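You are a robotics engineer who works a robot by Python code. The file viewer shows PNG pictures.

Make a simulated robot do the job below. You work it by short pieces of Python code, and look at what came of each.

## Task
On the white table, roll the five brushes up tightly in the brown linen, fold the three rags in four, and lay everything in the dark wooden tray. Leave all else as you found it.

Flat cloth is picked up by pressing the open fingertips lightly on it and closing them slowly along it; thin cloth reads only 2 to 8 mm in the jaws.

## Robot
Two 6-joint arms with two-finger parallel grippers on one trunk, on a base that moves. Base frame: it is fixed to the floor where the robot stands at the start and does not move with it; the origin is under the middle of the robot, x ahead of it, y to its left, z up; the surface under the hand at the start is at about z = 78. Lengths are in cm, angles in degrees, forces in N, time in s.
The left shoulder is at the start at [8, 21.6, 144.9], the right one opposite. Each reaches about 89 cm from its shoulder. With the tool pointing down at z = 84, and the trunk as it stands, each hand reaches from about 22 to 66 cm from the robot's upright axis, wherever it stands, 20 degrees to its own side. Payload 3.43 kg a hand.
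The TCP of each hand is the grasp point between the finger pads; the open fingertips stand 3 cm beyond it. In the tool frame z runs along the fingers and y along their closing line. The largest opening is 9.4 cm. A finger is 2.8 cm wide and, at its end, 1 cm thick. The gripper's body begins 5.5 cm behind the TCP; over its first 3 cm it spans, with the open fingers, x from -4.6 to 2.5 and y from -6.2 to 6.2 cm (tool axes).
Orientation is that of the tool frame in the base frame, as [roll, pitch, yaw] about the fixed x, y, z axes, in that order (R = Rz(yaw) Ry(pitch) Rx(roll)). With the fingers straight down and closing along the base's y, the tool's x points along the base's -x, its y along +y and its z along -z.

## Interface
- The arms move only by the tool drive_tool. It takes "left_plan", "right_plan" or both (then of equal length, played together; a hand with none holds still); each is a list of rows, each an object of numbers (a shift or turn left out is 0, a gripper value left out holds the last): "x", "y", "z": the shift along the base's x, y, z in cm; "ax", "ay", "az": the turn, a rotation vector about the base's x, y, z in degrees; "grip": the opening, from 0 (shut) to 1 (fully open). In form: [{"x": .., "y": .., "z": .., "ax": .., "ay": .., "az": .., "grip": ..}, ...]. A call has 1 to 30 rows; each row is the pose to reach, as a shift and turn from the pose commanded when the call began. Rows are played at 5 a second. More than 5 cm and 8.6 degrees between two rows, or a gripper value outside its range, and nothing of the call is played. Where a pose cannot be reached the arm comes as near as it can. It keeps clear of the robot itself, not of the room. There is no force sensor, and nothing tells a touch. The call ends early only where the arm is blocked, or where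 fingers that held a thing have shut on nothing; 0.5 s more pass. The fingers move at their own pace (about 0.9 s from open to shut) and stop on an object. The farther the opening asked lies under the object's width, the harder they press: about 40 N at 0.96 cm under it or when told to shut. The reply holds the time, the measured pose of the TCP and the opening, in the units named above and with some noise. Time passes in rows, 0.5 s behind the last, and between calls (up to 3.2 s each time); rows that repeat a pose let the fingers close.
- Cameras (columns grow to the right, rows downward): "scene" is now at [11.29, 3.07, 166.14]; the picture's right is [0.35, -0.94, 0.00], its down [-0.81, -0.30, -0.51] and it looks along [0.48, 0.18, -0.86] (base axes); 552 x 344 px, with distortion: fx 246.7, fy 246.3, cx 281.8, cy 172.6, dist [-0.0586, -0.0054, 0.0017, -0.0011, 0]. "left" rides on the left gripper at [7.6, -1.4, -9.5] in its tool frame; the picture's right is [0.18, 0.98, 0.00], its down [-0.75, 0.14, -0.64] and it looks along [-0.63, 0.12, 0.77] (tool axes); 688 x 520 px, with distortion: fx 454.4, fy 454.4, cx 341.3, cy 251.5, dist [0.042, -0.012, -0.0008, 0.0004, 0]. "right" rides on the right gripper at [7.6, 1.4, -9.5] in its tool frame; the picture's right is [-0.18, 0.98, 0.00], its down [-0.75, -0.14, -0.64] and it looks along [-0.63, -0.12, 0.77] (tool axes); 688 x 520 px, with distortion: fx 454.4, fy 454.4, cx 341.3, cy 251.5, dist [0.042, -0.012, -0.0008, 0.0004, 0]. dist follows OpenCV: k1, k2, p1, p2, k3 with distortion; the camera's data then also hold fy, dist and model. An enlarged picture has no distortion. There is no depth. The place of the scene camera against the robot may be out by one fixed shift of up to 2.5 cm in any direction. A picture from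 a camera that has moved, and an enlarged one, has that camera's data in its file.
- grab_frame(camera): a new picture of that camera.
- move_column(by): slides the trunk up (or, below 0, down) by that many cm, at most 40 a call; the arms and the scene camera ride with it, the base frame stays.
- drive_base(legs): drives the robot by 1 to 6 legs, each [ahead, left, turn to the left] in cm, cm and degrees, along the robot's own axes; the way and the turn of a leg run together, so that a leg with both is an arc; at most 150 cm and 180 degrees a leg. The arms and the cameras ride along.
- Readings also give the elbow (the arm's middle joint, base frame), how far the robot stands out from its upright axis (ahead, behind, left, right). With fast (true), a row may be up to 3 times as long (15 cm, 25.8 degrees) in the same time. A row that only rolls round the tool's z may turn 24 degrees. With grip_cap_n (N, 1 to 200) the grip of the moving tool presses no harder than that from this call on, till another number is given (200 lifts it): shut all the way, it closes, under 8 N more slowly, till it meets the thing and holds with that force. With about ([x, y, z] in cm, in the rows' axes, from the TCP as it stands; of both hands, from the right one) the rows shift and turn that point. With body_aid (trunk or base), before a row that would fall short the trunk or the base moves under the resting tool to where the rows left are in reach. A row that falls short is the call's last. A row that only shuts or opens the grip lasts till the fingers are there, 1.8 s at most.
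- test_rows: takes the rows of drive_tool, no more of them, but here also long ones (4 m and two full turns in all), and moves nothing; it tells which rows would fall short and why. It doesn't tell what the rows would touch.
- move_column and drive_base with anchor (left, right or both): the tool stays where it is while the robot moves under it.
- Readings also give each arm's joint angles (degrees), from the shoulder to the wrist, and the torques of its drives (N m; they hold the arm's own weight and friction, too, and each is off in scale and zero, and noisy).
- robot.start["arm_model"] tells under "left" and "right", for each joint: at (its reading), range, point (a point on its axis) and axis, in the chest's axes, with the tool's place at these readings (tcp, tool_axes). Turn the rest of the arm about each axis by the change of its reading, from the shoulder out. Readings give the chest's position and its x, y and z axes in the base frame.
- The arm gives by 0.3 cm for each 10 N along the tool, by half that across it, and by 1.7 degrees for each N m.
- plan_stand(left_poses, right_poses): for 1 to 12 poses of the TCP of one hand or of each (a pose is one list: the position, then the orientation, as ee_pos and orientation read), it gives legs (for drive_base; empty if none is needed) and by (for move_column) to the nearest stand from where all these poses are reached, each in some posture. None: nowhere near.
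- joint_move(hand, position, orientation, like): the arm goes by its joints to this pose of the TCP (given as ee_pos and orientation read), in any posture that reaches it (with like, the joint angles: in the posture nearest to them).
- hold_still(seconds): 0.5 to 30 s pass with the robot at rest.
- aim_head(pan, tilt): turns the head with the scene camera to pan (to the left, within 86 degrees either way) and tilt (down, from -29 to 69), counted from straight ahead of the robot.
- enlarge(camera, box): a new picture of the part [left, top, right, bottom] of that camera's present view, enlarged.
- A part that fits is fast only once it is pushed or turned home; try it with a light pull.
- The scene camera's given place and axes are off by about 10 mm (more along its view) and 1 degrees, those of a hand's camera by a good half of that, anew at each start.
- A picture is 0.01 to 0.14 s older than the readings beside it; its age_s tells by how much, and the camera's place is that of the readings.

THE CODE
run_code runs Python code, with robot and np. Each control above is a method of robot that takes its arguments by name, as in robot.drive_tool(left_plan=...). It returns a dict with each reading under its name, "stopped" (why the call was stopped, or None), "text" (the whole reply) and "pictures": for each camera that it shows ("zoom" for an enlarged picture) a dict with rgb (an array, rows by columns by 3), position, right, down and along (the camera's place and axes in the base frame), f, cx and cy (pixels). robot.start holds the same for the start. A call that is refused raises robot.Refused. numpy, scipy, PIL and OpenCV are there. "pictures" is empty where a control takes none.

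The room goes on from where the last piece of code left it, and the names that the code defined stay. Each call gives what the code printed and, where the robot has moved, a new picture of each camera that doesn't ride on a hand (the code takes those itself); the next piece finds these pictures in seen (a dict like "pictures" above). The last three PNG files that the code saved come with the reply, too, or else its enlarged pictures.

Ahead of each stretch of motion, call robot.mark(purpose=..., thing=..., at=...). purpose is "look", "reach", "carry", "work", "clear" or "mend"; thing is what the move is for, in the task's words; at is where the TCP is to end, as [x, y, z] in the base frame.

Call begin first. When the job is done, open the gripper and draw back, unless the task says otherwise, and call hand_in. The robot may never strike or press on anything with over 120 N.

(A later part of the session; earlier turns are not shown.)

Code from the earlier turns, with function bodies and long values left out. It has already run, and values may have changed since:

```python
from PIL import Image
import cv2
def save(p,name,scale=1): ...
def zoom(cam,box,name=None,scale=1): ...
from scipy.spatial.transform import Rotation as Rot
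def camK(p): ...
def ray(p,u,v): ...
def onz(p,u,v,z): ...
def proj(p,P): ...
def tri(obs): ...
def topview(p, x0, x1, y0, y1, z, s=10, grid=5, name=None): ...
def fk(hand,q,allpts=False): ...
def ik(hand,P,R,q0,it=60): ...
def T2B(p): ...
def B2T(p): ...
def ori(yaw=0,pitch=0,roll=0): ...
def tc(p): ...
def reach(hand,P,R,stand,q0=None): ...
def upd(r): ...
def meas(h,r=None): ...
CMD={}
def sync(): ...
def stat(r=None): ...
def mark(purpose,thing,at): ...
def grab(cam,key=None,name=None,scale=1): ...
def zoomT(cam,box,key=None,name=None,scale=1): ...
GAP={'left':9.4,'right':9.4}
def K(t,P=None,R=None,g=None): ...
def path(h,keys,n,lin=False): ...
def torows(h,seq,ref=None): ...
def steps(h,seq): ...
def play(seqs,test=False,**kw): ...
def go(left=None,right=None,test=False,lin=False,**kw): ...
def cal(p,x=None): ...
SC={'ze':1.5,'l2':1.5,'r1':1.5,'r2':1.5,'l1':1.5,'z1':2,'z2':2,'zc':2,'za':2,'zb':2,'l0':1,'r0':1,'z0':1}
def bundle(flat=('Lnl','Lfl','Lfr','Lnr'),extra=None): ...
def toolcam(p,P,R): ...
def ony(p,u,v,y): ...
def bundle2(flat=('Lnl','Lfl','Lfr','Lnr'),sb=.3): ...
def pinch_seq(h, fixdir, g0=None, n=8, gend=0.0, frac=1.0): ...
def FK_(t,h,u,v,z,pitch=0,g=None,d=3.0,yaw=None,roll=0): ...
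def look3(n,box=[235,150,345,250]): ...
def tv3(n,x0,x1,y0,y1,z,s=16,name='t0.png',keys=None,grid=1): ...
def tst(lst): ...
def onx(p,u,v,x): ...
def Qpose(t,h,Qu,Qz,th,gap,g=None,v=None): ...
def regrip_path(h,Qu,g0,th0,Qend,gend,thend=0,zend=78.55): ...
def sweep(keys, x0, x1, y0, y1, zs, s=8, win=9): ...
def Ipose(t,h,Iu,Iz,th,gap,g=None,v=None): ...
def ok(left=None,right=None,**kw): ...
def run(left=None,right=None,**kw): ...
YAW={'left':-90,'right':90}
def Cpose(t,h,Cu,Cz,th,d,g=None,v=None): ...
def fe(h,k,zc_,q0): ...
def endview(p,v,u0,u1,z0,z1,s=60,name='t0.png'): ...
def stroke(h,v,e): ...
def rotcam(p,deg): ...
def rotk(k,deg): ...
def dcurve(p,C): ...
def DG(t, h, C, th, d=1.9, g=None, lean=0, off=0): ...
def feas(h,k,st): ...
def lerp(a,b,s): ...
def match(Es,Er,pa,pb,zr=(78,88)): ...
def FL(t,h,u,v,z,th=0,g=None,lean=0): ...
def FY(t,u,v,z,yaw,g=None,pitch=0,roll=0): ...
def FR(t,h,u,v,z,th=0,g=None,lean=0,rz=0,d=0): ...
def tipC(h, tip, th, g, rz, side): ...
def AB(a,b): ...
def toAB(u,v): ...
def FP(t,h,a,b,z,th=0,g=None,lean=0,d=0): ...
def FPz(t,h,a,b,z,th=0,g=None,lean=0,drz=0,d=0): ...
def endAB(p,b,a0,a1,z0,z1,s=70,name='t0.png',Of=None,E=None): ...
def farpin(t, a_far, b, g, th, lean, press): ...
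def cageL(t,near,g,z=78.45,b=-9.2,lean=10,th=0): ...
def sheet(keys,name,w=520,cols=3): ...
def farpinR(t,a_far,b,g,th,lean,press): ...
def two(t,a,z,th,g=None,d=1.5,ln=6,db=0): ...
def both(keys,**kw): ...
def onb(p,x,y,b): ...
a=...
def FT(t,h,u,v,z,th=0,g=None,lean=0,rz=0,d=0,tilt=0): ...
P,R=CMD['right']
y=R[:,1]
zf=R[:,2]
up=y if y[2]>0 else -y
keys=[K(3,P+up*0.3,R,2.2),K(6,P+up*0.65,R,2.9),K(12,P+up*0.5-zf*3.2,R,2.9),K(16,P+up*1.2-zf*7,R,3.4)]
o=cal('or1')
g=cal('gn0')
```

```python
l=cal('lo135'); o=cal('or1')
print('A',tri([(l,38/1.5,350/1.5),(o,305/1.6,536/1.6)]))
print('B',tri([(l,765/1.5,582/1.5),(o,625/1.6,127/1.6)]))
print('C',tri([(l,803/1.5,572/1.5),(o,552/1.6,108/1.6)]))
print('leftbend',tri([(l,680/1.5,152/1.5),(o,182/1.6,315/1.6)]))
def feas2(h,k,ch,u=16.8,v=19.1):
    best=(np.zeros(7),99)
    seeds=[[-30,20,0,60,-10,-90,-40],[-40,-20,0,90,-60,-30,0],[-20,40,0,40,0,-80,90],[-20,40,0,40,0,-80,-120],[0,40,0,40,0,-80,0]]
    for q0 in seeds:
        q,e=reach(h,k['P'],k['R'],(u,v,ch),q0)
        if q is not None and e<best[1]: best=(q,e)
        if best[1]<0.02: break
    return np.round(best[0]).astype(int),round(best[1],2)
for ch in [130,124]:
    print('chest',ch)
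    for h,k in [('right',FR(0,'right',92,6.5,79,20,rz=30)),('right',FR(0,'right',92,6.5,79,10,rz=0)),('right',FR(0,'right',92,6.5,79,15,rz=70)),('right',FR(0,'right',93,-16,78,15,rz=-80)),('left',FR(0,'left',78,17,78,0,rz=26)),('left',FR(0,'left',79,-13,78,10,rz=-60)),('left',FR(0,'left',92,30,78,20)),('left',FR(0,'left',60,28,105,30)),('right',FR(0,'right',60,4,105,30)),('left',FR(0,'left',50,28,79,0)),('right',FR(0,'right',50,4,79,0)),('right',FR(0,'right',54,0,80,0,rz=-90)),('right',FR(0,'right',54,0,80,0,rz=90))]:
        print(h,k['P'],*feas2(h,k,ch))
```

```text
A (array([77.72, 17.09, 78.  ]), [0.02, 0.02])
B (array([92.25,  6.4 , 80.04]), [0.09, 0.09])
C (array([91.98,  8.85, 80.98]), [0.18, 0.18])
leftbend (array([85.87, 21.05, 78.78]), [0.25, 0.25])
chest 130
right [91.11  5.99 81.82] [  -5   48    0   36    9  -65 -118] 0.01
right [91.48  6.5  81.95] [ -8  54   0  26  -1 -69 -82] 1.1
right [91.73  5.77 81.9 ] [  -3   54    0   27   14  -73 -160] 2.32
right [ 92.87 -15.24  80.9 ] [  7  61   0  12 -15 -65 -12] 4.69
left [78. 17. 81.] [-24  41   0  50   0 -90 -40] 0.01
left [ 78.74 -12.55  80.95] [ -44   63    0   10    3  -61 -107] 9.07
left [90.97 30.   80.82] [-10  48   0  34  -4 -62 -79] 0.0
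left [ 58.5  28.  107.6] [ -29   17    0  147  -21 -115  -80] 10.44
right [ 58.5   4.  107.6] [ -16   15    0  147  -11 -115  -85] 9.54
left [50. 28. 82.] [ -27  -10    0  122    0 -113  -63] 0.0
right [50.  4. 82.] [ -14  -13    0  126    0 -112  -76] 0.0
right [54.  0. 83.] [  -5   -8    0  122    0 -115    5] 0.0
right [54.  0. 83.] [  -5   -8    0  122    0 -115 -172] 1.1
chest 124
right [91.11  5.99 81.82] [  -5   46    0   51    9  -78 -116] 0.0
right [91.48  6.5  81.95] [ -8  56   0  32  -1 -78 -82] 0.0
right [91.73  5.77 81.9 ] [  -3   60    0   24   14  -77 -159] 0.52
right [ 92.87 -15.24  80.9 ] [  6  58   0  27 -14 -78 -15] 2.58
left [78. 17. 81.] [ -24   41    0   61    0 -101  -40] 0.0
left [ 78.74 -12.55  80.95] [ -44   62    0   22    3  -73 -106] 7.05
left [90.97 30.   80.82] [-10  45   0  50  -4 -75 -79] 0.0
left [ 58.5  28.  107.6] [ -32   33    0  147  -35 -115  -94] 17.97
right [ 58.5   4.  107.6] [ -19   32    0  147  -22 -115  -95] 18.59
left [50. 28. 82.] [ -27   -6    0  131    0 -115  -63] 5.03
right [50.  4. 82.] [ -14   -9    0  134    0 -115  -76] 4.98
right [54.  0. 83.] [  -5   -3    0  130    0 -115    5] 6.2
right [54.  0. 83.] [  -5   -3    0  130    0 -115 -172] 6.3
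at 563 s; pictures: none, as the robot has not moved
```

```python
def edge_pose(t,h,corner,ang,z,side,cover=0.55,gap=3.4,inset=1.55,lean=0,th=0):
    # corner: (u,v); ang: direction (deg) of the closing axis pointing from the edge into the cloth; side=+1: cloth lies to the left (+b) of the corner, -1: to the right
    a=np.array([np.cos(np.radians(ang)),np.sin(np.radians(ang))]); b=np.array([-a[1],a[0]])
    c=np.array(corner[:2])+a*(cover+gap/2)+b*side*inset
    return FR(t,h,c[0],c[1],z,th,g=gap,lean=lean,rz=ang)
A=(77.72,17.09)
kL=edge_pose(14,'left',A,26.3,82+8,-1)
mark('reach','orange rag',edge_pose(0,'left',A,26.3,78.02,-1)['P'])
L=[kL]
Rk=[FT(5,'right',53.5,-8,90,58,lean=3,rz=-65,d=1.5,tilt=5,g=3.6),FR(14,'right',61,-3,99,55,g=4.0,rz=5)]
if ok(L,Rk):
    run(L,Rk,grip_cap_n=200)
    r=upd(robot.move_column(by=-8)); sync(); stat()
    grab('left','l136','l136.png',1.5)
```

```text
left [80.44 16.69 85.01] zax [ 0. -0. -1.] xax [-0.44  0.9  -0.  ] gap 3.59 q [-23  48   0  36   0 -84 -41] tq [-0.28, 20.37, 0.31, 7.97, 0.03, 0.1, -0.01]
right [58.57 -3.24 92.75] zax [ 0.82  0.07 -0.57] xax [ 0.09 -1.   -0.  ] gap 3.97 q [   8  -29    0  133   14  -50 -106] tq [0.63, -0.5, -0.83, 6.81, 0.28, 1.01, -0.03]
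t 567.5 stopped None chest [ 16.78  19.1  133.92] [12.09, 22.26, 12.7]
at 568 s; pictures: scene, l136.png
```

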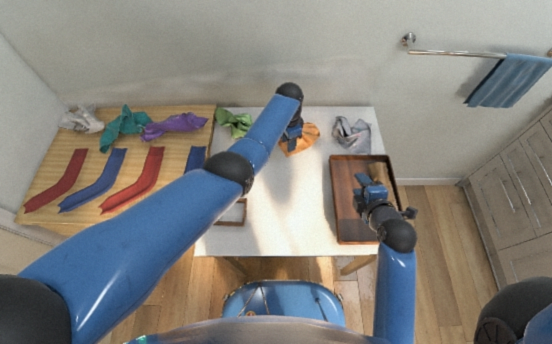

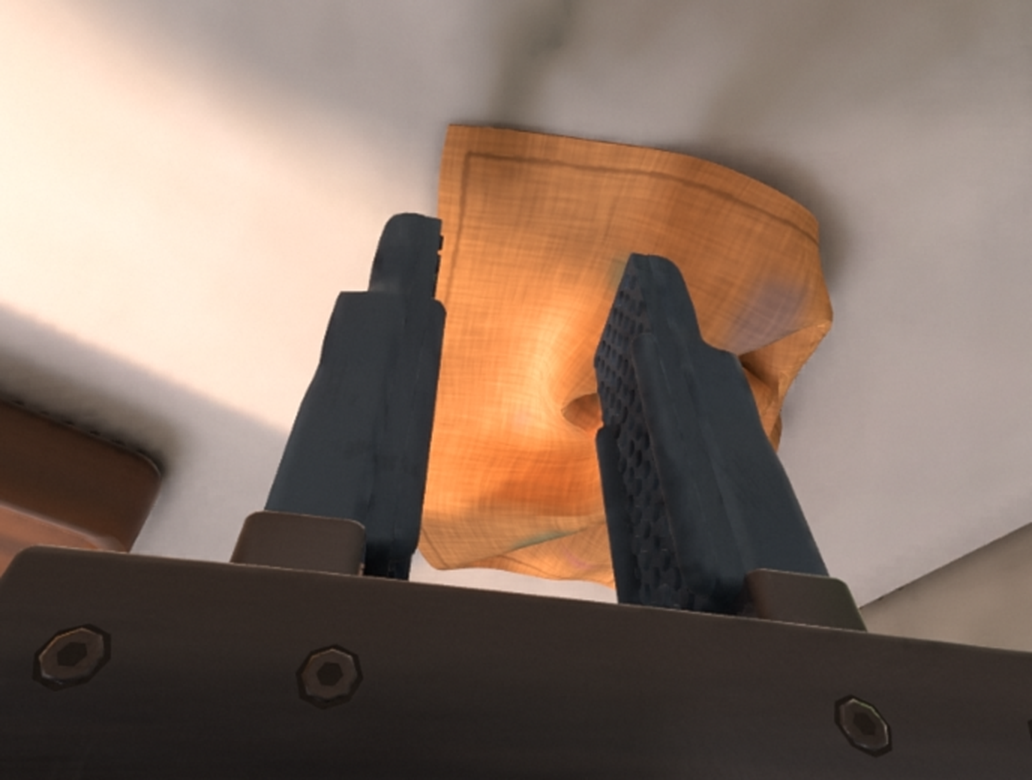

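```python
def foot(key,ks,name,scale=1.5,pts=()):
    p=cal(key); im=cv2.resize(p['rgb'],None,fx=scale,fy=scale,interpolation=cv2.INTER_CUBIC).copy()
    for k in ks:
        P,R,g=k['P'],k['R'],k['g']; tip=P+3*R[:,2]
        for s in (1,-1):
            Q=[tip+R[:,1]*s*(g/2+dy)+R[:,0]*dx for dy,dx in [(0,-1.4),(0,1.4),(1,1.4),(1,-1.4)]]
            cv2.polylines(im,[(proj(p,Q)*scale).astype(np.int32)],True,(0,255,255),1)
    for q in pts:
        x,y=(proj(p,q)[0]*scale).astype(int); cv2.circle(im,(int(x),int(y)),4,(255,0,0),1)
    Image.fromarray(im).save(name)
def oz(key,x,y,z,s=None):
    s=SC.get(key,1.5) if s is None else s
    return onz(cal(key),x/s,y/s,z)
print(oz('l136',448,125,78.2),oz('l136',439,215,78.2),oz('l136',560,133,78.3), tri([(cal('l136'),448/1.5,125/1.5),(cal('or1'),305/1.6,536/1.6),(cal('lo135'),38/1.5,350/1.5)]))
foot('l136',[edge_pose(0,'left',A,26.3,78.1,-1,gap=3.6)],'f.png')
```

```text
[77.79 17.24 78.2 ] [78.84 15.25 78.2 ] [79.9  18.65 78.3 ] (array([77.76, 17.12, 77.98]), [0.08, 0.03, 0.06])
at 568 s; pictures: f.png
```

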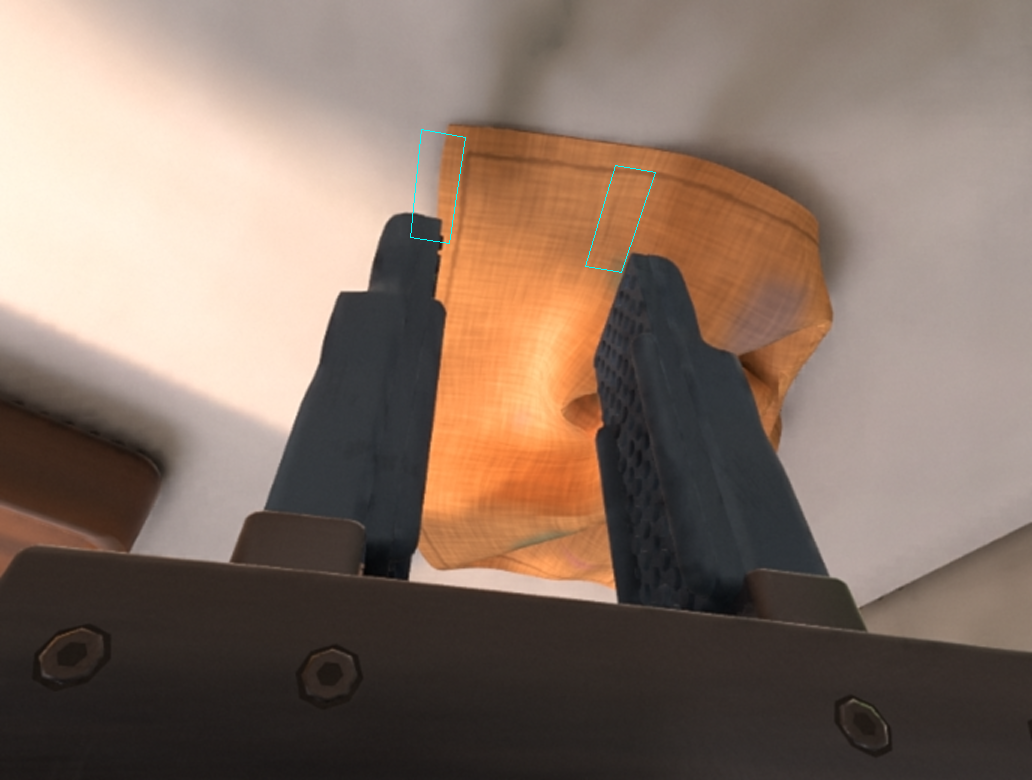

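```python
GAP['left']=3.6
k=edge_pose(6,'left',A,27,78.0,-1,cover=0.6,gap=3.6)
run([k],None,grip_cap_n=200); stat()
a=np.array([np.cos(np.radians(27)),np.sin(np.radians(27)),0])
play({'left':pinch_seq('left',a)},grip_cap_n=200); stat()
grab('left','l137','l137.png',1.5)
```

```text
left hand would fall short: row 5, 6 (row 5: the arm is stretched; short by 0.4 cm and 0.0 degrees; the last pose is in reach with the trunk moved by -15.0 cm; with body_aid the robot looks for a place from which the rows are in reach)
Traceback (most recent call last):
  File "code227", line 3, in <module>
    run([k],None,grip_cap_n=200); stat()
    ~~~^^^^^^^^^^^^^^^^^^^^^^^^^
  File "code58", line 17, in run
    if not ok(left,right,**kw): raise Exception('plan refused')
                                ^^^^^^^^^^^^^^^^^^^^^^^^^^^^^^^
Exception: plan refused
at 568 s; pictures: scene
```

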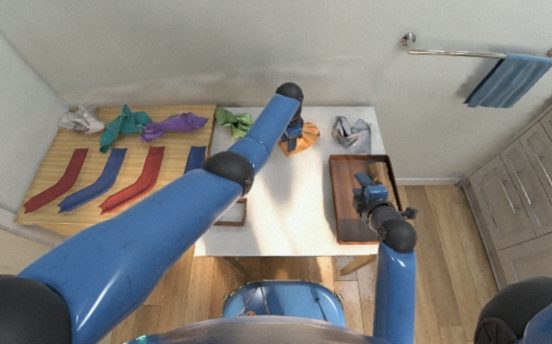

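```python
r=upd(robot.move_column(by=-2.5)); sync()
k=edge_pose(4,'left',A,27,78.0,-1,cover=0.6,gap=3.6)
run([k],None,grip_cap_n=200); stat()
a=np.array([np.cos(np.radians(27)),np.sin(np.radians(27)),0])
play({'left':pinch_seq('left',a)},grip_cap_n=200); stat()
grab('left','l137','l137.png',1.5)
```

```text
left [80.58 16.78 81.19] zax [ 0. -0. -1.] xax [-0.46  0.89 -0.  ] gap 3.59 q [-23  50   0  29   0 -79 -40] tq [-0.02, 18.38, 0.43, 6.27, 0.01, 0.22, 0.01]
right [58.48 -3.25 90.3 ] zax [ 0.82  0.07 -0.57] xax [ 0.09 -1.   -0.  ] gap 3.97 q [   8  -29    0  133   14  -50 -106] tq [0.47, -0.67, -0.9, 6.89, 0.21, 0.97, -0.02]
t 569.6 stopped None chest [ 16.67  19.1  131.46] [12.09, 22.26, 12.7]
left [81.78 17.44 81.2 ] zax [ 0. -0. -1.] xax [-0.46  0.89 -0.  ] gap 0.24 q [-22  58   0  13   0 -71 -41] tq [0.1, 18.32, 0.15, 6.5, -0.17, 0.09, 0.04]
right [58.51 -3.25 90.27] zax [ 0.82  0.07 -0.57] xax [ 0.09 -1.   -0.  ] gap 3.97 q [   8  -29    0  133   14  -50 -106] tq [0.45, -0.37, -0.91, 7.05, 0.2, 0.94, 0.01]
t 576.6 stopped None chest [ 16.72  19.09 131.48] [12.09, 22.26, 12.7]
at 577 s; pictures: scene, l137.png
```

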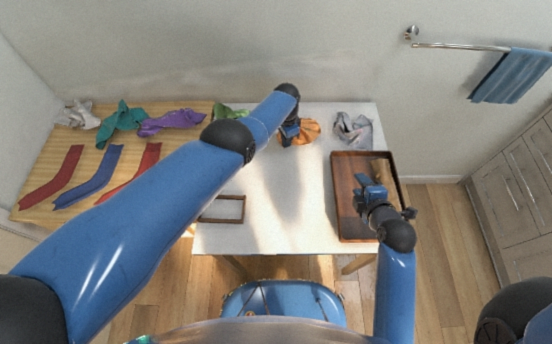

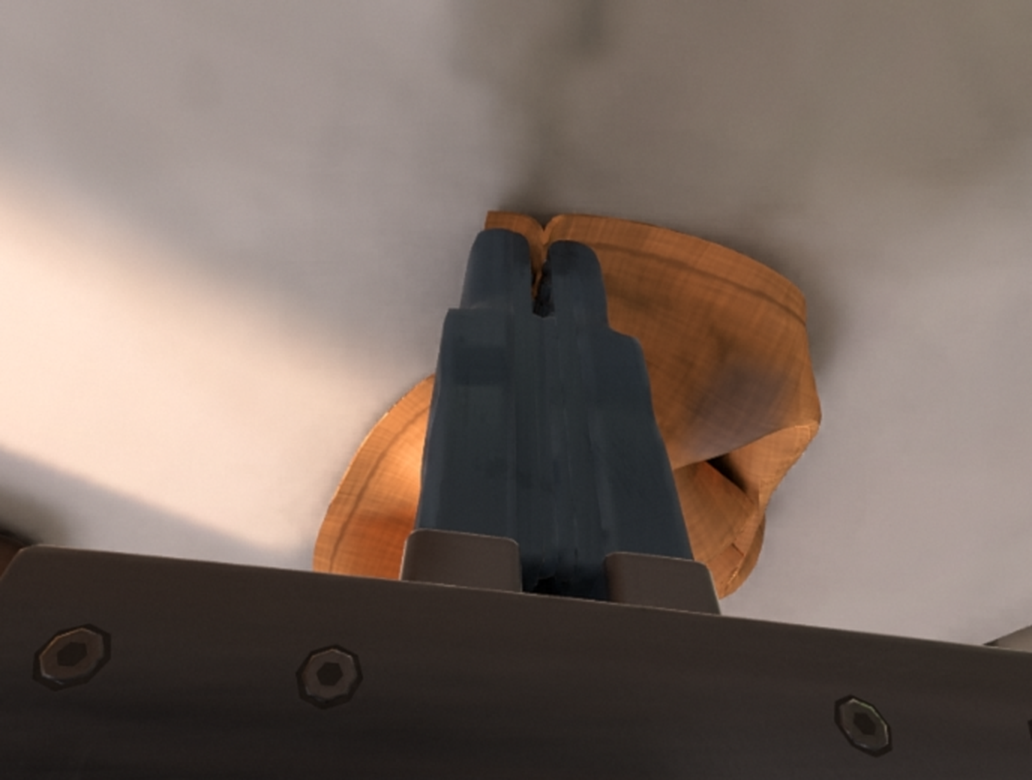

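```python
L=[FR(5,'left',81.5,17.5,86,5,rz=24,lean=3),FR(14,'left',76,21,108.5,38,rz=0,lean=25)]
mark('work','orange rag',L[-1]['P'])
run(L,None,grip_cap_n=200); stat()
grab('right','r138','r138.png',1.5); zoomT('scene',[235,60,345,190],'z138','z138.png',2); SC['z138']=2
```

```text
left [ 73.99  22.34 110.75] zax [ 0.56 -0.42 -0.72] xax [ 0.26  0.91 -0.33] gap 0.24 q [ -15   26    0  122   16 -105  -74] tq [-0.51, 13.83, 0.51, 6.44, 0.16, 1.22, 0.01]
right [58.56 -3.23 90.26] zax [ 0.82  0.07 -0.57] xax [ 0.09 -1.   -0.  ] gap 3.97 q [   8  -29    0  133   14  -50 -106] tq [-0.11, -0.49, -0.86, 6.8, 0.12, 1.0, 0.07]
t 579.9 stopped None chest [ 16.77  19.12 131.45] [12.09, 22.26, 12.7]
at 582 s; pictures: scene, r138.png, z138.png
```

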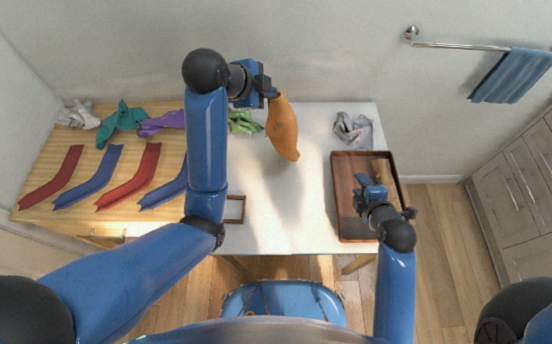

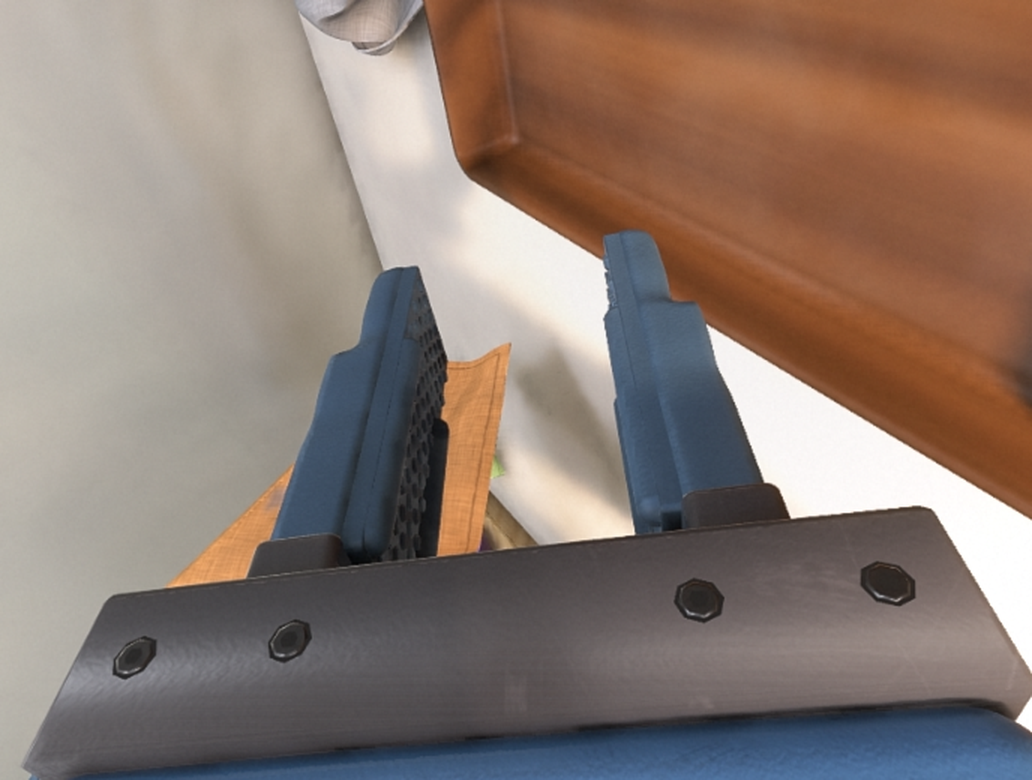

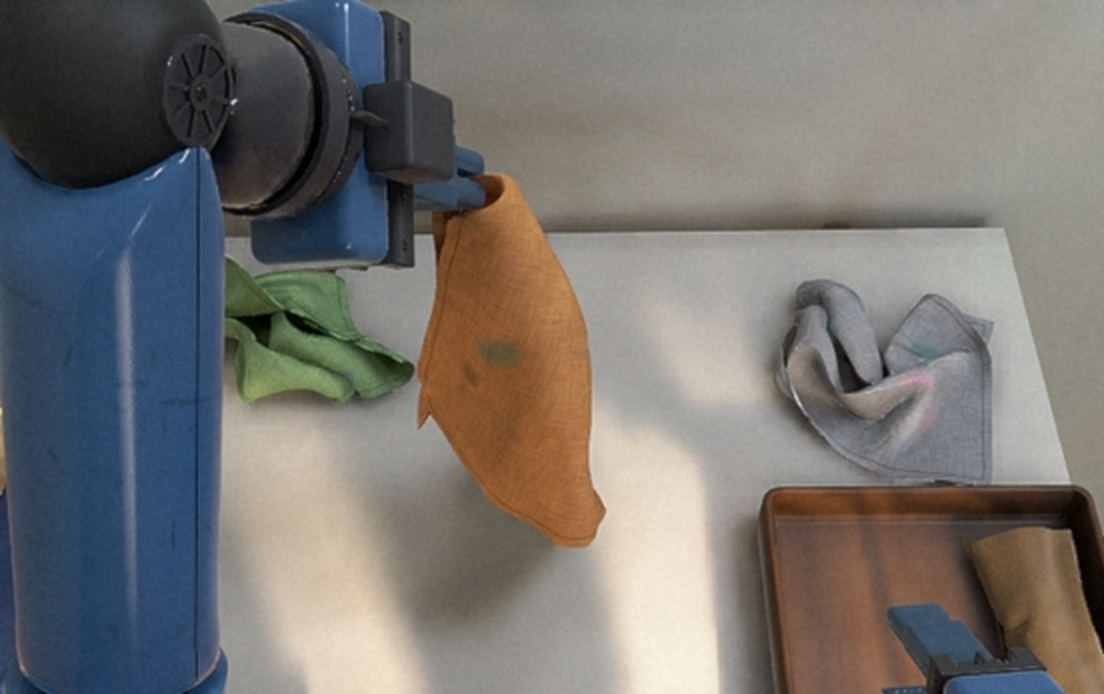

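```python
grab('left','l138','l138.png',1.5); zoomT('scene',[255,110,305,170],'y138','y138.png',2); SC['y138']=2
```

```text
at 582 s; pictures: l138.png, y138.png
```

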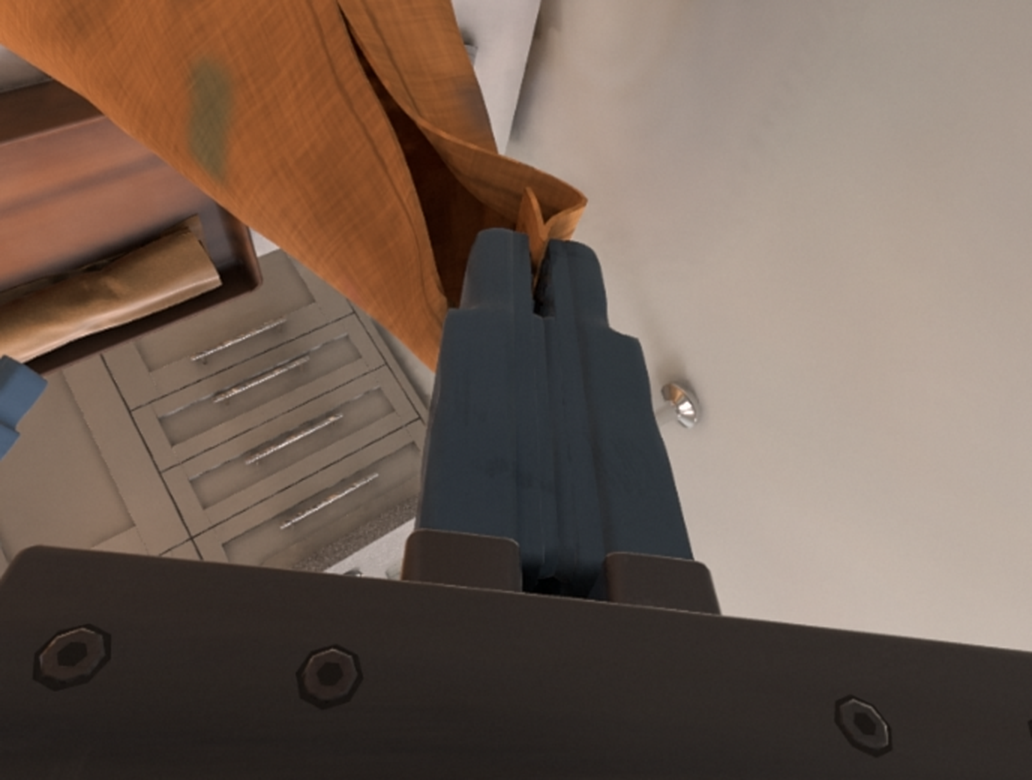

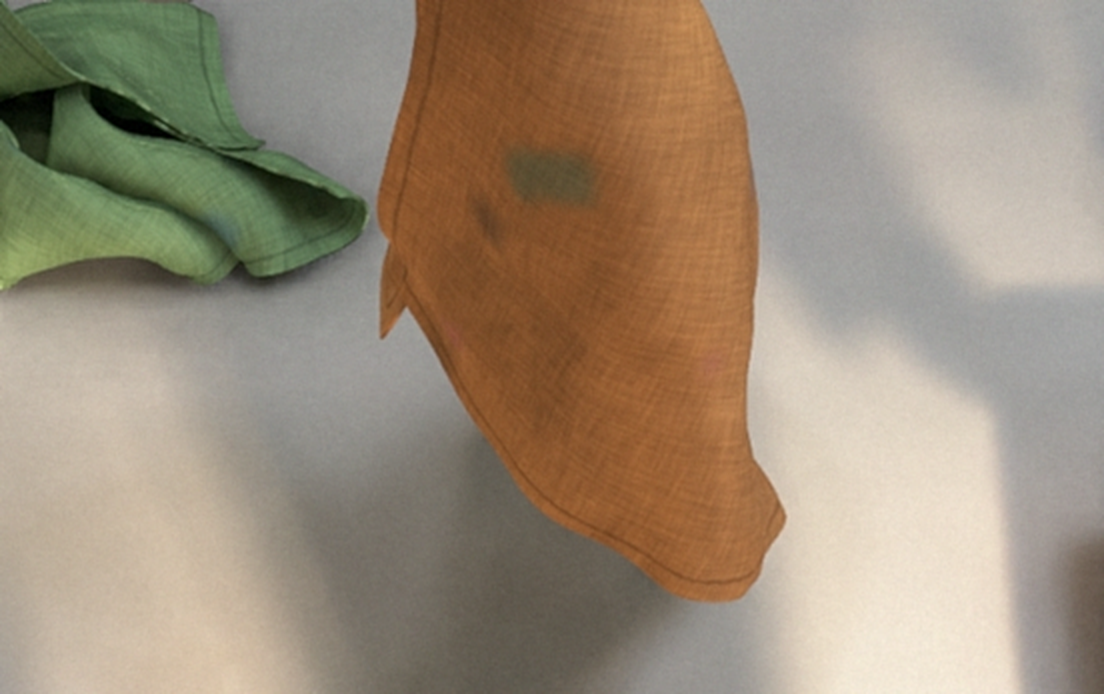

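```python
r=cal('r138'); y=cal('y138'); l=cal('l138'); z=cal('z138')
print('C',tri([(r,510/1.5,345/1.5),(y,785/2,517/2)]))
print('spot',tri([(l,210/1.5,115/1.5),(y,552/2,175/2)]))
def curve_match(p1,px,s1,p2,poly,s2):
    # point px in p1 against a polyline in p2
    poly=np.array(poly,float); best=None
    for i in range(len(poly)-1):
        for t in np.linspace(0,1,40):
            q=poly[i]*(1-t)+poly[i+1]*t
            X,e=tri([(p1,px[0]/s1,px[1]/s1),(p2,q[0]/s2,q[1]/s2)])
            c1,w1=ray(p1,px[0]/s1,px[1]/s1); err=np.linalg.norm(np.cross(X-c1,w1/np.linalg.norm(w1)))
            if best is None or err<best[1]: best=(X,round(err,2),q)
    return best
edgeAB=[(447,212),(440,250),(437,300),(430,340),(420,385),(424,400),(418,430)]
for px in [(445,300),(420,205),(400,150),(365,70),(335,0)]: print('AB',curve_match(l,px,1.5,z,edgeAB,2))
edgeBC=[(408,308),(470,420),(535,505),(610,545),(680,598),(740,598),(785,517)]
for px in [(490,490),(480,550),(500,420)]: print('BC',curve_match(r,px,1.5,y,edgeBC,2))
c,w=ray(y,383/2,338/2)
for zz in (86,88,90,92): X=c+w*(zz-c[2])/w[2]; print(X,np.linalg.norm(X-[76,21,108.5]))
zoomT('right',[255,200,375,380],'rz138','rz138.png',1.5)
```

```text
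C (array([75.62, 12.75, 80.83]), [0.09, 0.09])
spot (array([ 72.35,  19.44, 100.27]), [0.03, 0.03])
AB (array([ 73.84,  21.73, 108.21]), np.float64(0.01), array([446.64, 213.95]))
AB (array([ 74.39,  22.03, 106.32]), np.float64(0.0), array([442.69, 235.38]))
AB (array([ 74.61,  22.23, 105.14]), np.float64(0.0), array([440., 250.]))
AB (array([ 74.9 ,  22.41, 103.23]), np.float64(0.01), array([438.62, 273.08]))
AB (array([ 75.17,  22.57, 101.47]), np.float64(0.0), array([437.38, 293.59]))
BC (array([73.58, 20.43, 85.14]), np.float64(0.0), array([525.  , 491.92]))
BC (array([68.31, 16.72, 88.67]), np.float64(0.0), array([662.05, 584.41]))
BC (array([79.42, 22.36, 80.65]), np.float64(0.0), array([466.82, 414.26]))
[78.31 24.53 86.  ] 22.89188116695336
[76.82 24.35 88.  ] 20.7872460795793
[75.32 24.16 90.  ] 18.78066753396385
[73.83 23.98 92.  ] 16.907094478555756
at 582 s; pictures: rz138.png
```

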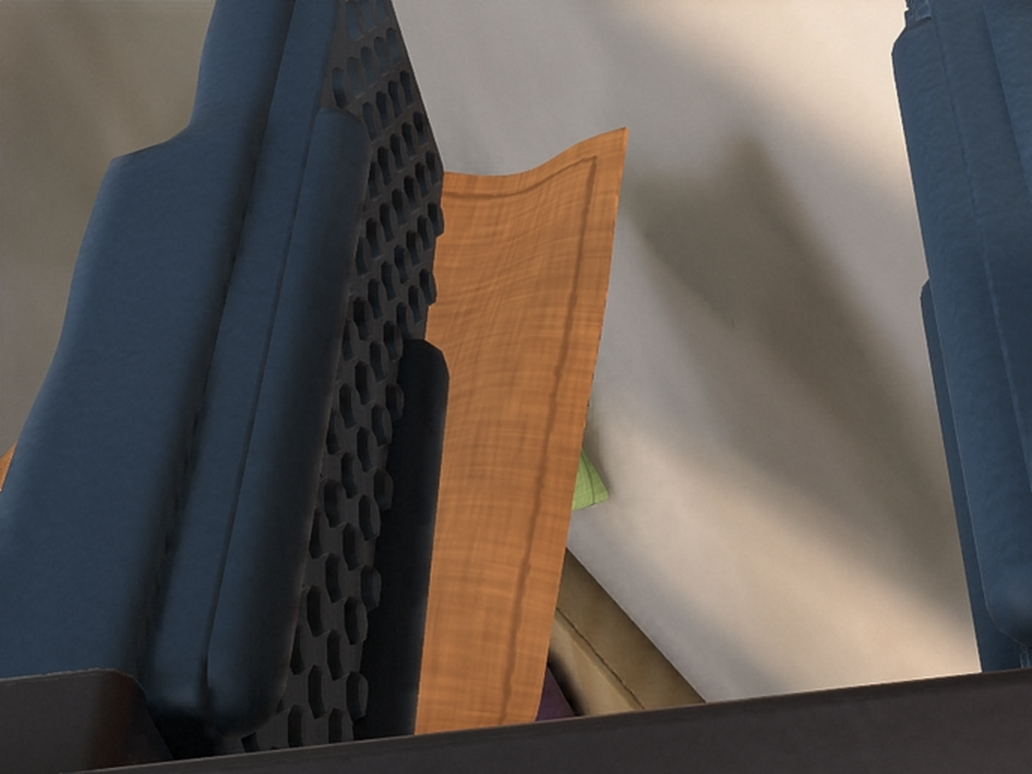

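```python
ch=131.45
for psi in (60,75,90):
    for th,ln in ((38,25),(15,40),(0,45)):
        k=FR(0,'left',78,20,108.5,th,rz=psi,lean=ln); print('L',psi,th,ln,*feas2('left',k,ch))
    k=FR(0,'right',75,21,88.5,0,rz=psi-180,lean=60); print('R',psi,*feas2('right',k,ch),k['R'][:,2])
    k=FR(0,'right',68,21,92,0,rz=psi-180,lean=60); print('Rpre',psi,*feas2('right',k,ch))
for u in (70,76):
  for z in (103,):
    for th in (20,35,50):
        print(u,z,th,*feas2('left',FR(0,'left',u,26,z,th),ch),*feas2('right',FR(0,'right',u,6,z,th),ch))
for u in (56,60,66):
  for z,th in ((79,0),(86,0),(90,0),(90,15),(92,25)):
        print(u,z,th,*feas2('left',FR(0,'left',u,26,z,th),ch),*feas2('right',FR(0,'right',u,6,z,th),ch))
```

```text
L 60 38 25 [ -35   34    0  106  -39 -108  -26] 0.0
L 60 15 40 [ -24   29    0  117   -8 -104  -16] 0.0
L 60 0 45 [ -18   27    0  119    9 -101   -7] 0.0
R 60 [-46  18   0  82 -58 -83  74] 0.0 [ 0.75 -0.43 -0.5 ]
Rpre 60 [-53  12   0  97 -59 -94  70] 0.0
L 75 38 25 [ -37   39    0   96  -47 -112  -14] 0.0
L 75 15 40 [ -30   31    0  114  -22 -106   -4] 0.01
L 75 0 45 [ -24   27    0  119   -6 -101    5] 0.0
R 75 [-43  10   0  93 -51 -71  61] 0.0 [ 0.84 -0.22 -0.5 ]
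Rpre 75 [-51   4   0 107 -53 -81  59] 0.0
L 90 38 25 [ -38   44    0   85  -52 -115   -1] 1.16
L 90 15 40 [ -34   34    0  108  -33 -108    8] 0.0
L 90 0 45 [ -29   29    0  116  -21 -103   17] 0.0
R 90 [-38   4   0 101 -39 -58  45] 0.0 [ 0.87  0.   -0.5 ]
Rpre 90 [-46  -3   0 115 -42 -68  45] 0.0
70 103 20 [ -22   27    0  121   -9 -115  -75] 6.77 [ -13   25    0  125   -6 -115  -82] 7.52
70 103 35 [ -25   17    0  129  -15 -113  -75] 0.0 [ -15   15    0  133   -9 -113  -81] 0.0
70 103 50 [-28   7   0 134 -21 -94 -72] 0.0 [-17   3   0 138 -13 -93 -79] 0.01
76 103 20 [ -19   33    0  108   -7 -115  -76] 3.3 [ -11   31    0  112   -5 -115  -82] 3.99
76 103 35 [ -21   23    0  118  -13 -108  -76] 0.0 [ -13   21    0  122   -8 -109  -82] 0.0
76 103 50 [-24  14   0 124 -18 -90 -74] 0.0 [-14  11   0 128 -11 -90 -81] 0.0
56 79 0 [ -25   -1    0  110    0 -110  -65] 0.0 [ -15   -4    0  114    0 -110  -75] 0.0
56 86 0 [ -25    3    0  120    0 -115  -65] 3.99 [ -15    0    0  123    0 -115  -75] 4.3
56 90 0 [ -25    7    0  125    0 -115  -65] 8.36 [ -15    4    0  129    0 -115  -75] 8.91
56 90 15 [ -30   -2    0  132   -8 -115  -64] 0.86 [ -19   -6    0  136   -5 -115  -74] 0.43
56 92 25 [ -35   -6    0  138  -15 -110  -63] 0.0 [ -22  -11    0  142   -9 -107  -73] 0.0
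60 79 0 [ -23    5    0  104    0 -109  -67] 0.0 [ -14    2    0  107    0 -110  -76] 0.0
60 86 0 [ -23    9    0  113    0 -115  -67] 3.23 [ -14    6    0  116    0 -115  -76] 3.68
60 90 0 [ -23   12    0  117    0 -115  -67] 7.24 [ -14    9    0  121    0 -115  -76] 7.88
60 90 15 [ -27    3    0  126   -7 -115  -67] 0.28 [ -16    0    0  130   -5 -115  -76] 0.16
60 92 25 [ -30   -1    0  132  -13 -109  -67] 0.01 [ -19   -5    0  137   -8 -107  -76] 0.0
66 79 0 [ -20   14    0   92    0 -106  -70] 0.0 [ -12   11    0   96    0 -107  -78] 0.0
66 86 0 [ -20   17    0  101    0 -115  -70] 1.55 [ -12   14    0  105    0 -115  -78] 2.12
66 90 0 [ -20   20    0  106    0 -115  -70] 5.07 [ -12   17    0  109    0 -115  -78] 5.78
66 90 15 [ -23   11    0  116   -6 -113  -70] 0.0 [ -14    8    0  120   -4 -113  -78] 0.0
66 92 25 [ -25    6    0  123  -11 -106  -70] 0.0 [ -15    3    0  127   -7 -106  -78] 0.01
at 582 s; pictures: none, as the robot has not moved
```

```python
L=[FR(16,'left',77,22,108.5,24,rz=75,lean=35)]
Rk=[FR(8,'right',61.5,12,91,28,rz=-50,lean=32,g=3.6),FR(17,'right',65.5,25.5,92,0,rz=-105,lean=60,g=3.0)]
mark('reach','orange rag',(72,24,89))
run(L,Rk,grip_cap_n=200); stat()
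grab('right','r139','r139.png',1.5); zoomT('scene',[235,90,315,190],'z139','z139.png',2); SC['z139']=2
```

```text
right hand would fall short: row 12, 13 (row 12: the arm would meet the other arm; short by 1.1 cm and 3.0 degrees; no clear posture reaches the last pose from here; it does with the base 0.0 cm ahead and 10.0 to the left; it does with the tool turned by [8.0, 0.0, 13.0] degrees about the base axes; with body_aid the robot looks for a place from which the rows are in reach)
Traceback (most recent call last):
  File "code233", line 4, in <module>
    run(L,Rk,grip_cap_n=200); stat()
    ~~~^^^^^^^^^^^^^^^^^^^^^
  File "code58", line 17, in run
    if not ok(left,right,**kw): raise Exception('plan refused')
                                ^^^^^^^^^^^^^^^^^^^^^^^^^^^^^^^
Exception: plan refused
at 582 s; pictures: scene
```

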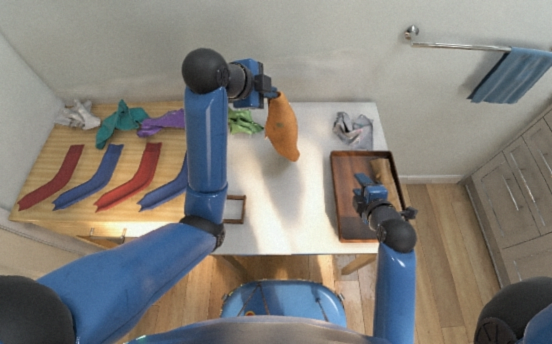

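```python
def plan(u,v,psi,th,ln,back=8):
    Rz=Rot.from_euler('z',psi,degrees=True).as_matrix()
    cor=np.array([u,v,108.5])+Rz@np.array([1,3.4,-21])
    zt=FR(0,'right',0,0,0,0,rz=psi-180,lean=60)['R'][:,2]; p=cor-back*zt
    L=[FR(16,'left',u,v,108.5,th,rz=psi,lean=ln)]
    Rk=[FR(8,'right',(61+p[0])/2-1,(p[1]-3)/2,90.5,28,rz=(psi-175)/2,lean=32,g=3.6),FR(16,'right',*p,0,rz=psi-180,lean=60,g=3.0)]
    return L,Rk,cor
for args in [(80,17,90,15,40),(80,14,90,15,40),(80,18,100,8,42),(80,12,80,20,38)]:
    L,Rk,cor=plan(*args); print(args,cor,ok(L,Rk))
```

```text
left hand would fall short: row 15 (row 15: the arm would meet the other arm; short by 0.2 cm and 3.0 degrees; another posture of the arm reaches the last pose; with body_aid the robot looks for a place from which the rows are in reach)
right hand would fall short: row 15 (row 15: the arm would meet the other arm; short by 0.5 cm and 4.0 degrees; another posture of the arm reaches the last pose; with body_aid the robot looks for a place from which the rows are in reach)
(80, 17, 90, 15, 40) [76.6 18.  87.5] False
right hand would fall short: row 16 (row 16: the arm would meet the other arm; short by 0.3 cm and 6.0 degrees; another posture of the arm reaches the last pose; with body_aid the robot looks for a place from which the rows are in reach)
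(80, 14, 90, 15, 40) [76.6 15.  87.5] False
(80, 18, 100, 8, 42) [76.48 18.39 87.5 ] True
left hand would fall short: row 14 (row 14: the arm would meet the other arm; short by 0.5 cm and 4.0 degrees; another posture of the arm reaches the last pose; with body_aid the robot looks for a place from which the rows are in reach)
right hand would fall short: row 14 (row 14: the arm would meet the other arm; short by 0.7 cm and 4.0 degrees; another posture of the arm reaches the last pose; with body_aid the robot looks for a place from which the rows are in reach)
(80, 12, 80, 20, 38) [76.83 13.58 87.5 ] False
at 582 s; pictures: scene
```

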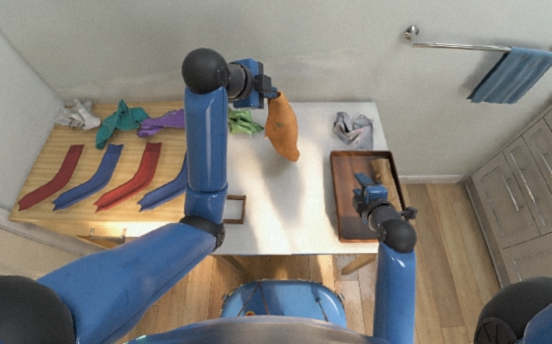

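```python
for args in [(80,20,110,5,40),(80,20,120,0,40),(79,22,120,-10,42),(80,20,130,-15,40)]:
    L,Rk,cor=plan(*args); R=L[0]['R']; bis=R[:,2]-R[:,0]
    print(args,cor,'opening',round(np.degrees(np.arctan2(-bis[1],-bis[0]))%360),bis/np.linalg.norm(bis),ok(L,Rk),*feas2('left',L[0],ch),*feas2('right',Rk[-1],ch))
```

```text
(80, 20, 110, 5, 40) [76.46 19.78 87.5 ] opening 200 [ 0.93  0.35 -0.09] True [ -33   39    0   99  -36 -110   30] 0.0 [-26  -9   0 120  -7 -52   8] 0.0
(80, 20, 120, 0, 40) [76.56 19.17 87.5 ] opening 210 [ 0.86  0.5  -0.09] True [ -34   40    0   96  -38 -111   42] 0.0 [-16  -8   0 120  15 -53 -16] 0.0
(79, 22, 120, -10, 42) [75.56 21.17 87.5 ] opening 209 [ 0.87  0.49 -0.05] True [ -31   33    0  108  -33 -107   45] 0.0 [-20  -9   0 120  11 -52 -12] 0.0
(80, 20, 130, -15, 40) [76.75 18.58 87.5 ] opening 219 [ 0.78  0.62 -0.08] True [ -33   37    0  101  -36 -108   58] 0.0 [ -6  -5   0 117  33 -61 -36] 0.01
at 582 s; pictures: scene
```

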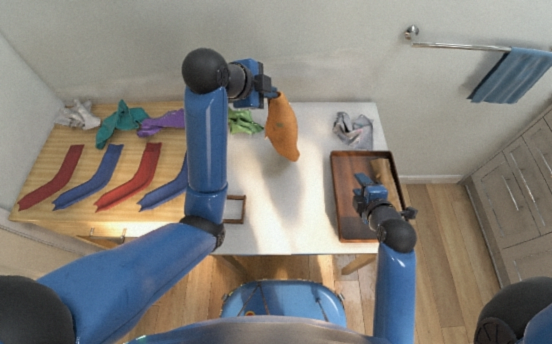

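```python
L,Rk,cor=plan(80,20,110,5,40,back=9)
L=[FR(18,'left',80,20,108.5,5,rz=110,lean=40)]; Rk[0]['t']=9; Rk[1]['t']=18
mark('reach','orange rag',cor)
run(L,Rk,grip_cap_n=200); stat()
grab('right','r139','r139.png',1.5); zoomT('scene',[245,90,325,190],'z139','z139.png',2); SC['z139']=2
```

```text
left [ 78.02  19.19 110.83] zax [ 0.58  0.28 -0.76] xax [-0.74 -0.21 -0.64] gap 0.24 q [ -34   39    0   99  -36 -110   30] tq [-0.39, 16.87, 0.11, 7.42, -0.53, 0.94, 0.0]
right [66.71 16.23 93.36] zax [ 0.81  0.3  -0.5 ] xax [-0.47 -0.17 -0.87] gap 3.08 q [-26 -10   0 122  -7 -52   7] tq [0.68, 5.55, -0.88, 7.19, 0.01, 0.9, -0.01]
t 586.5 stopped None chest [ 16.8   19.08 131.44] [12.09, 22.26, 12.7]
at 588 s; pictures: scene, r139.png, z139.png
```

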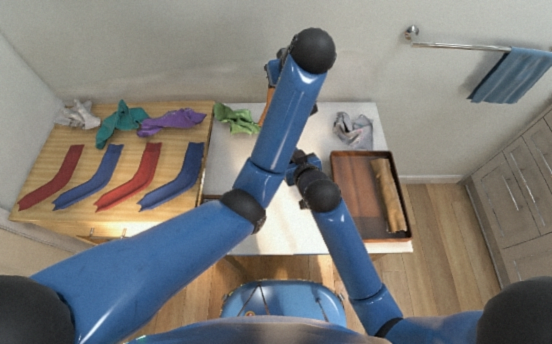

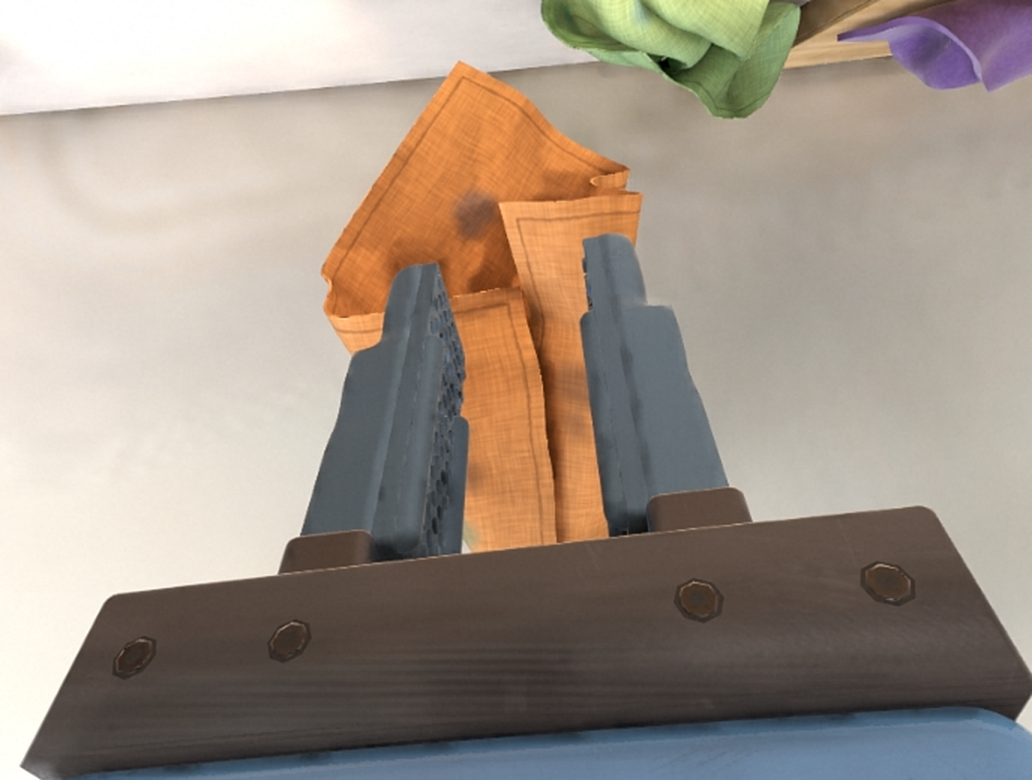

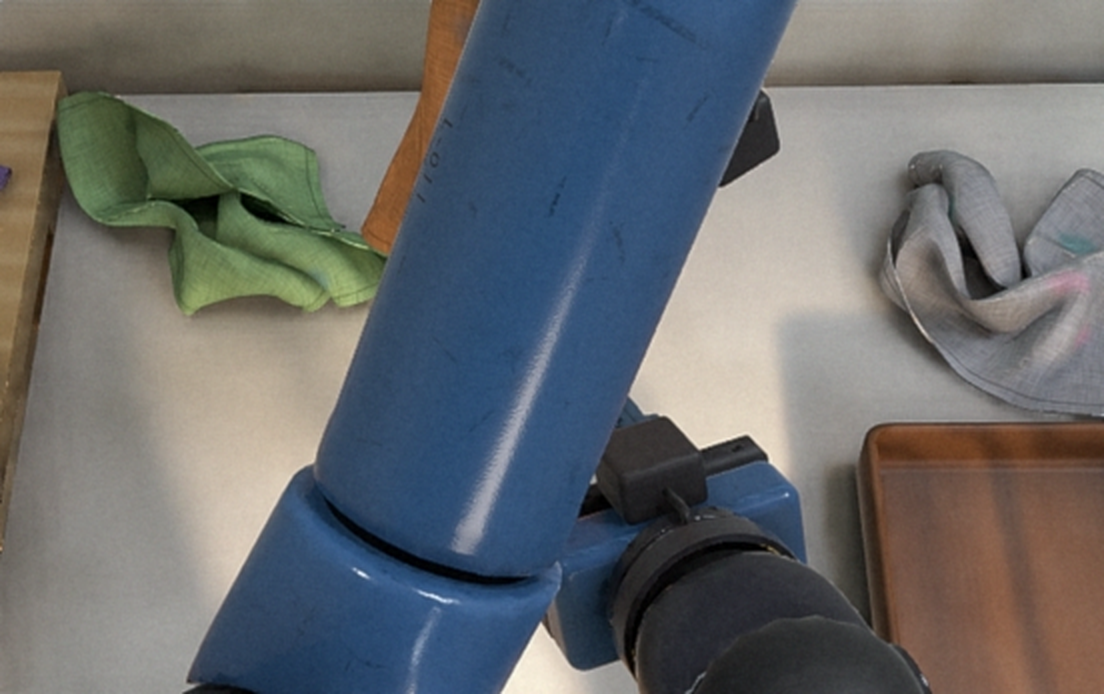

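```python
grab('left','l139','l139.png',1.5); zoomT('right',[200,20,460,300],'rz139','rz139.png',1.5)
r=cal('r139')
for nm,px in [('B',(522,290)),('D',(500,203)),('C',(460,62)),('Bbend',(328,315)),('Dbend',(641,194))]:
    c,w=ray(r,px[0]/1.5,px[1]/1.5); w=w/np.linalg.norm(w)
    print(nm,[ (np.round(c+w*d,1).tolist(),round(np.linalg.norm(c+w*d-[80,20,108.5]),1)) for d in (22,24,26,28,32)])
```

```text
B [([75.1, 18.9, 91.9], np.float64(17.3)), ([77.0, 19.4, 92.0], np.float64(16.8)), ([79.0, 20.0, 92.1], np.float64(16.5)), ([80.9, 20.5, 92.2], np.float64(16.4)), ([84.7, 21.6, 92.3], np.float64(16.9))]
D [([75.1, 18.6, 89.1], np.float64(20.0)), ([77.0, 19.1, 89.0], np.float64(19.8)), ([79.0, 19.6, 88.8], np.float64(19.7)), ([80.9, 20.2, 88.6], np.float64(19.9)), ([84.7, 21.2, 88.3], np.float64(20.8))]
C [([74.6, 17.9, 85.1], np.float64(24.1)), ([76.4, 18.4, 84.6], np.float64(24.2)), ([78.3, 18.8, 84.1], np.float64(24.5)), ([80.2, 19.3, 83.5], np.float64(25.0)), ([83.9, 20.2, 82.5], np.float64(26.3))]
Bbend [([75.9, 12.8, 91.7], np.float64(18.7)), ([77.9, 12.8, 91.8], np.float64(18.3)), ([79.9, 12.8, 91.8], np.float64(18.2)), ([81.9, 12.8, 91.9], np.float64(18.2)), ([85.9, 12.8, 92.0], np.float64(18.9))]
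Dbend [([73.6, 22.7, 89.6], np.float64(20.1)), ([75.4, 23.5, 89.5], np.float64(19.9)), ([77.2, 24.4, 89.3], np.float64(19.9)), ([79.0, 25.3, 89.2], np.float64(20.0)), ([82.6, 27.1, 89.0], np.float64(20.9))]
at 589 s; pictures: l139.png, rz139.png
```

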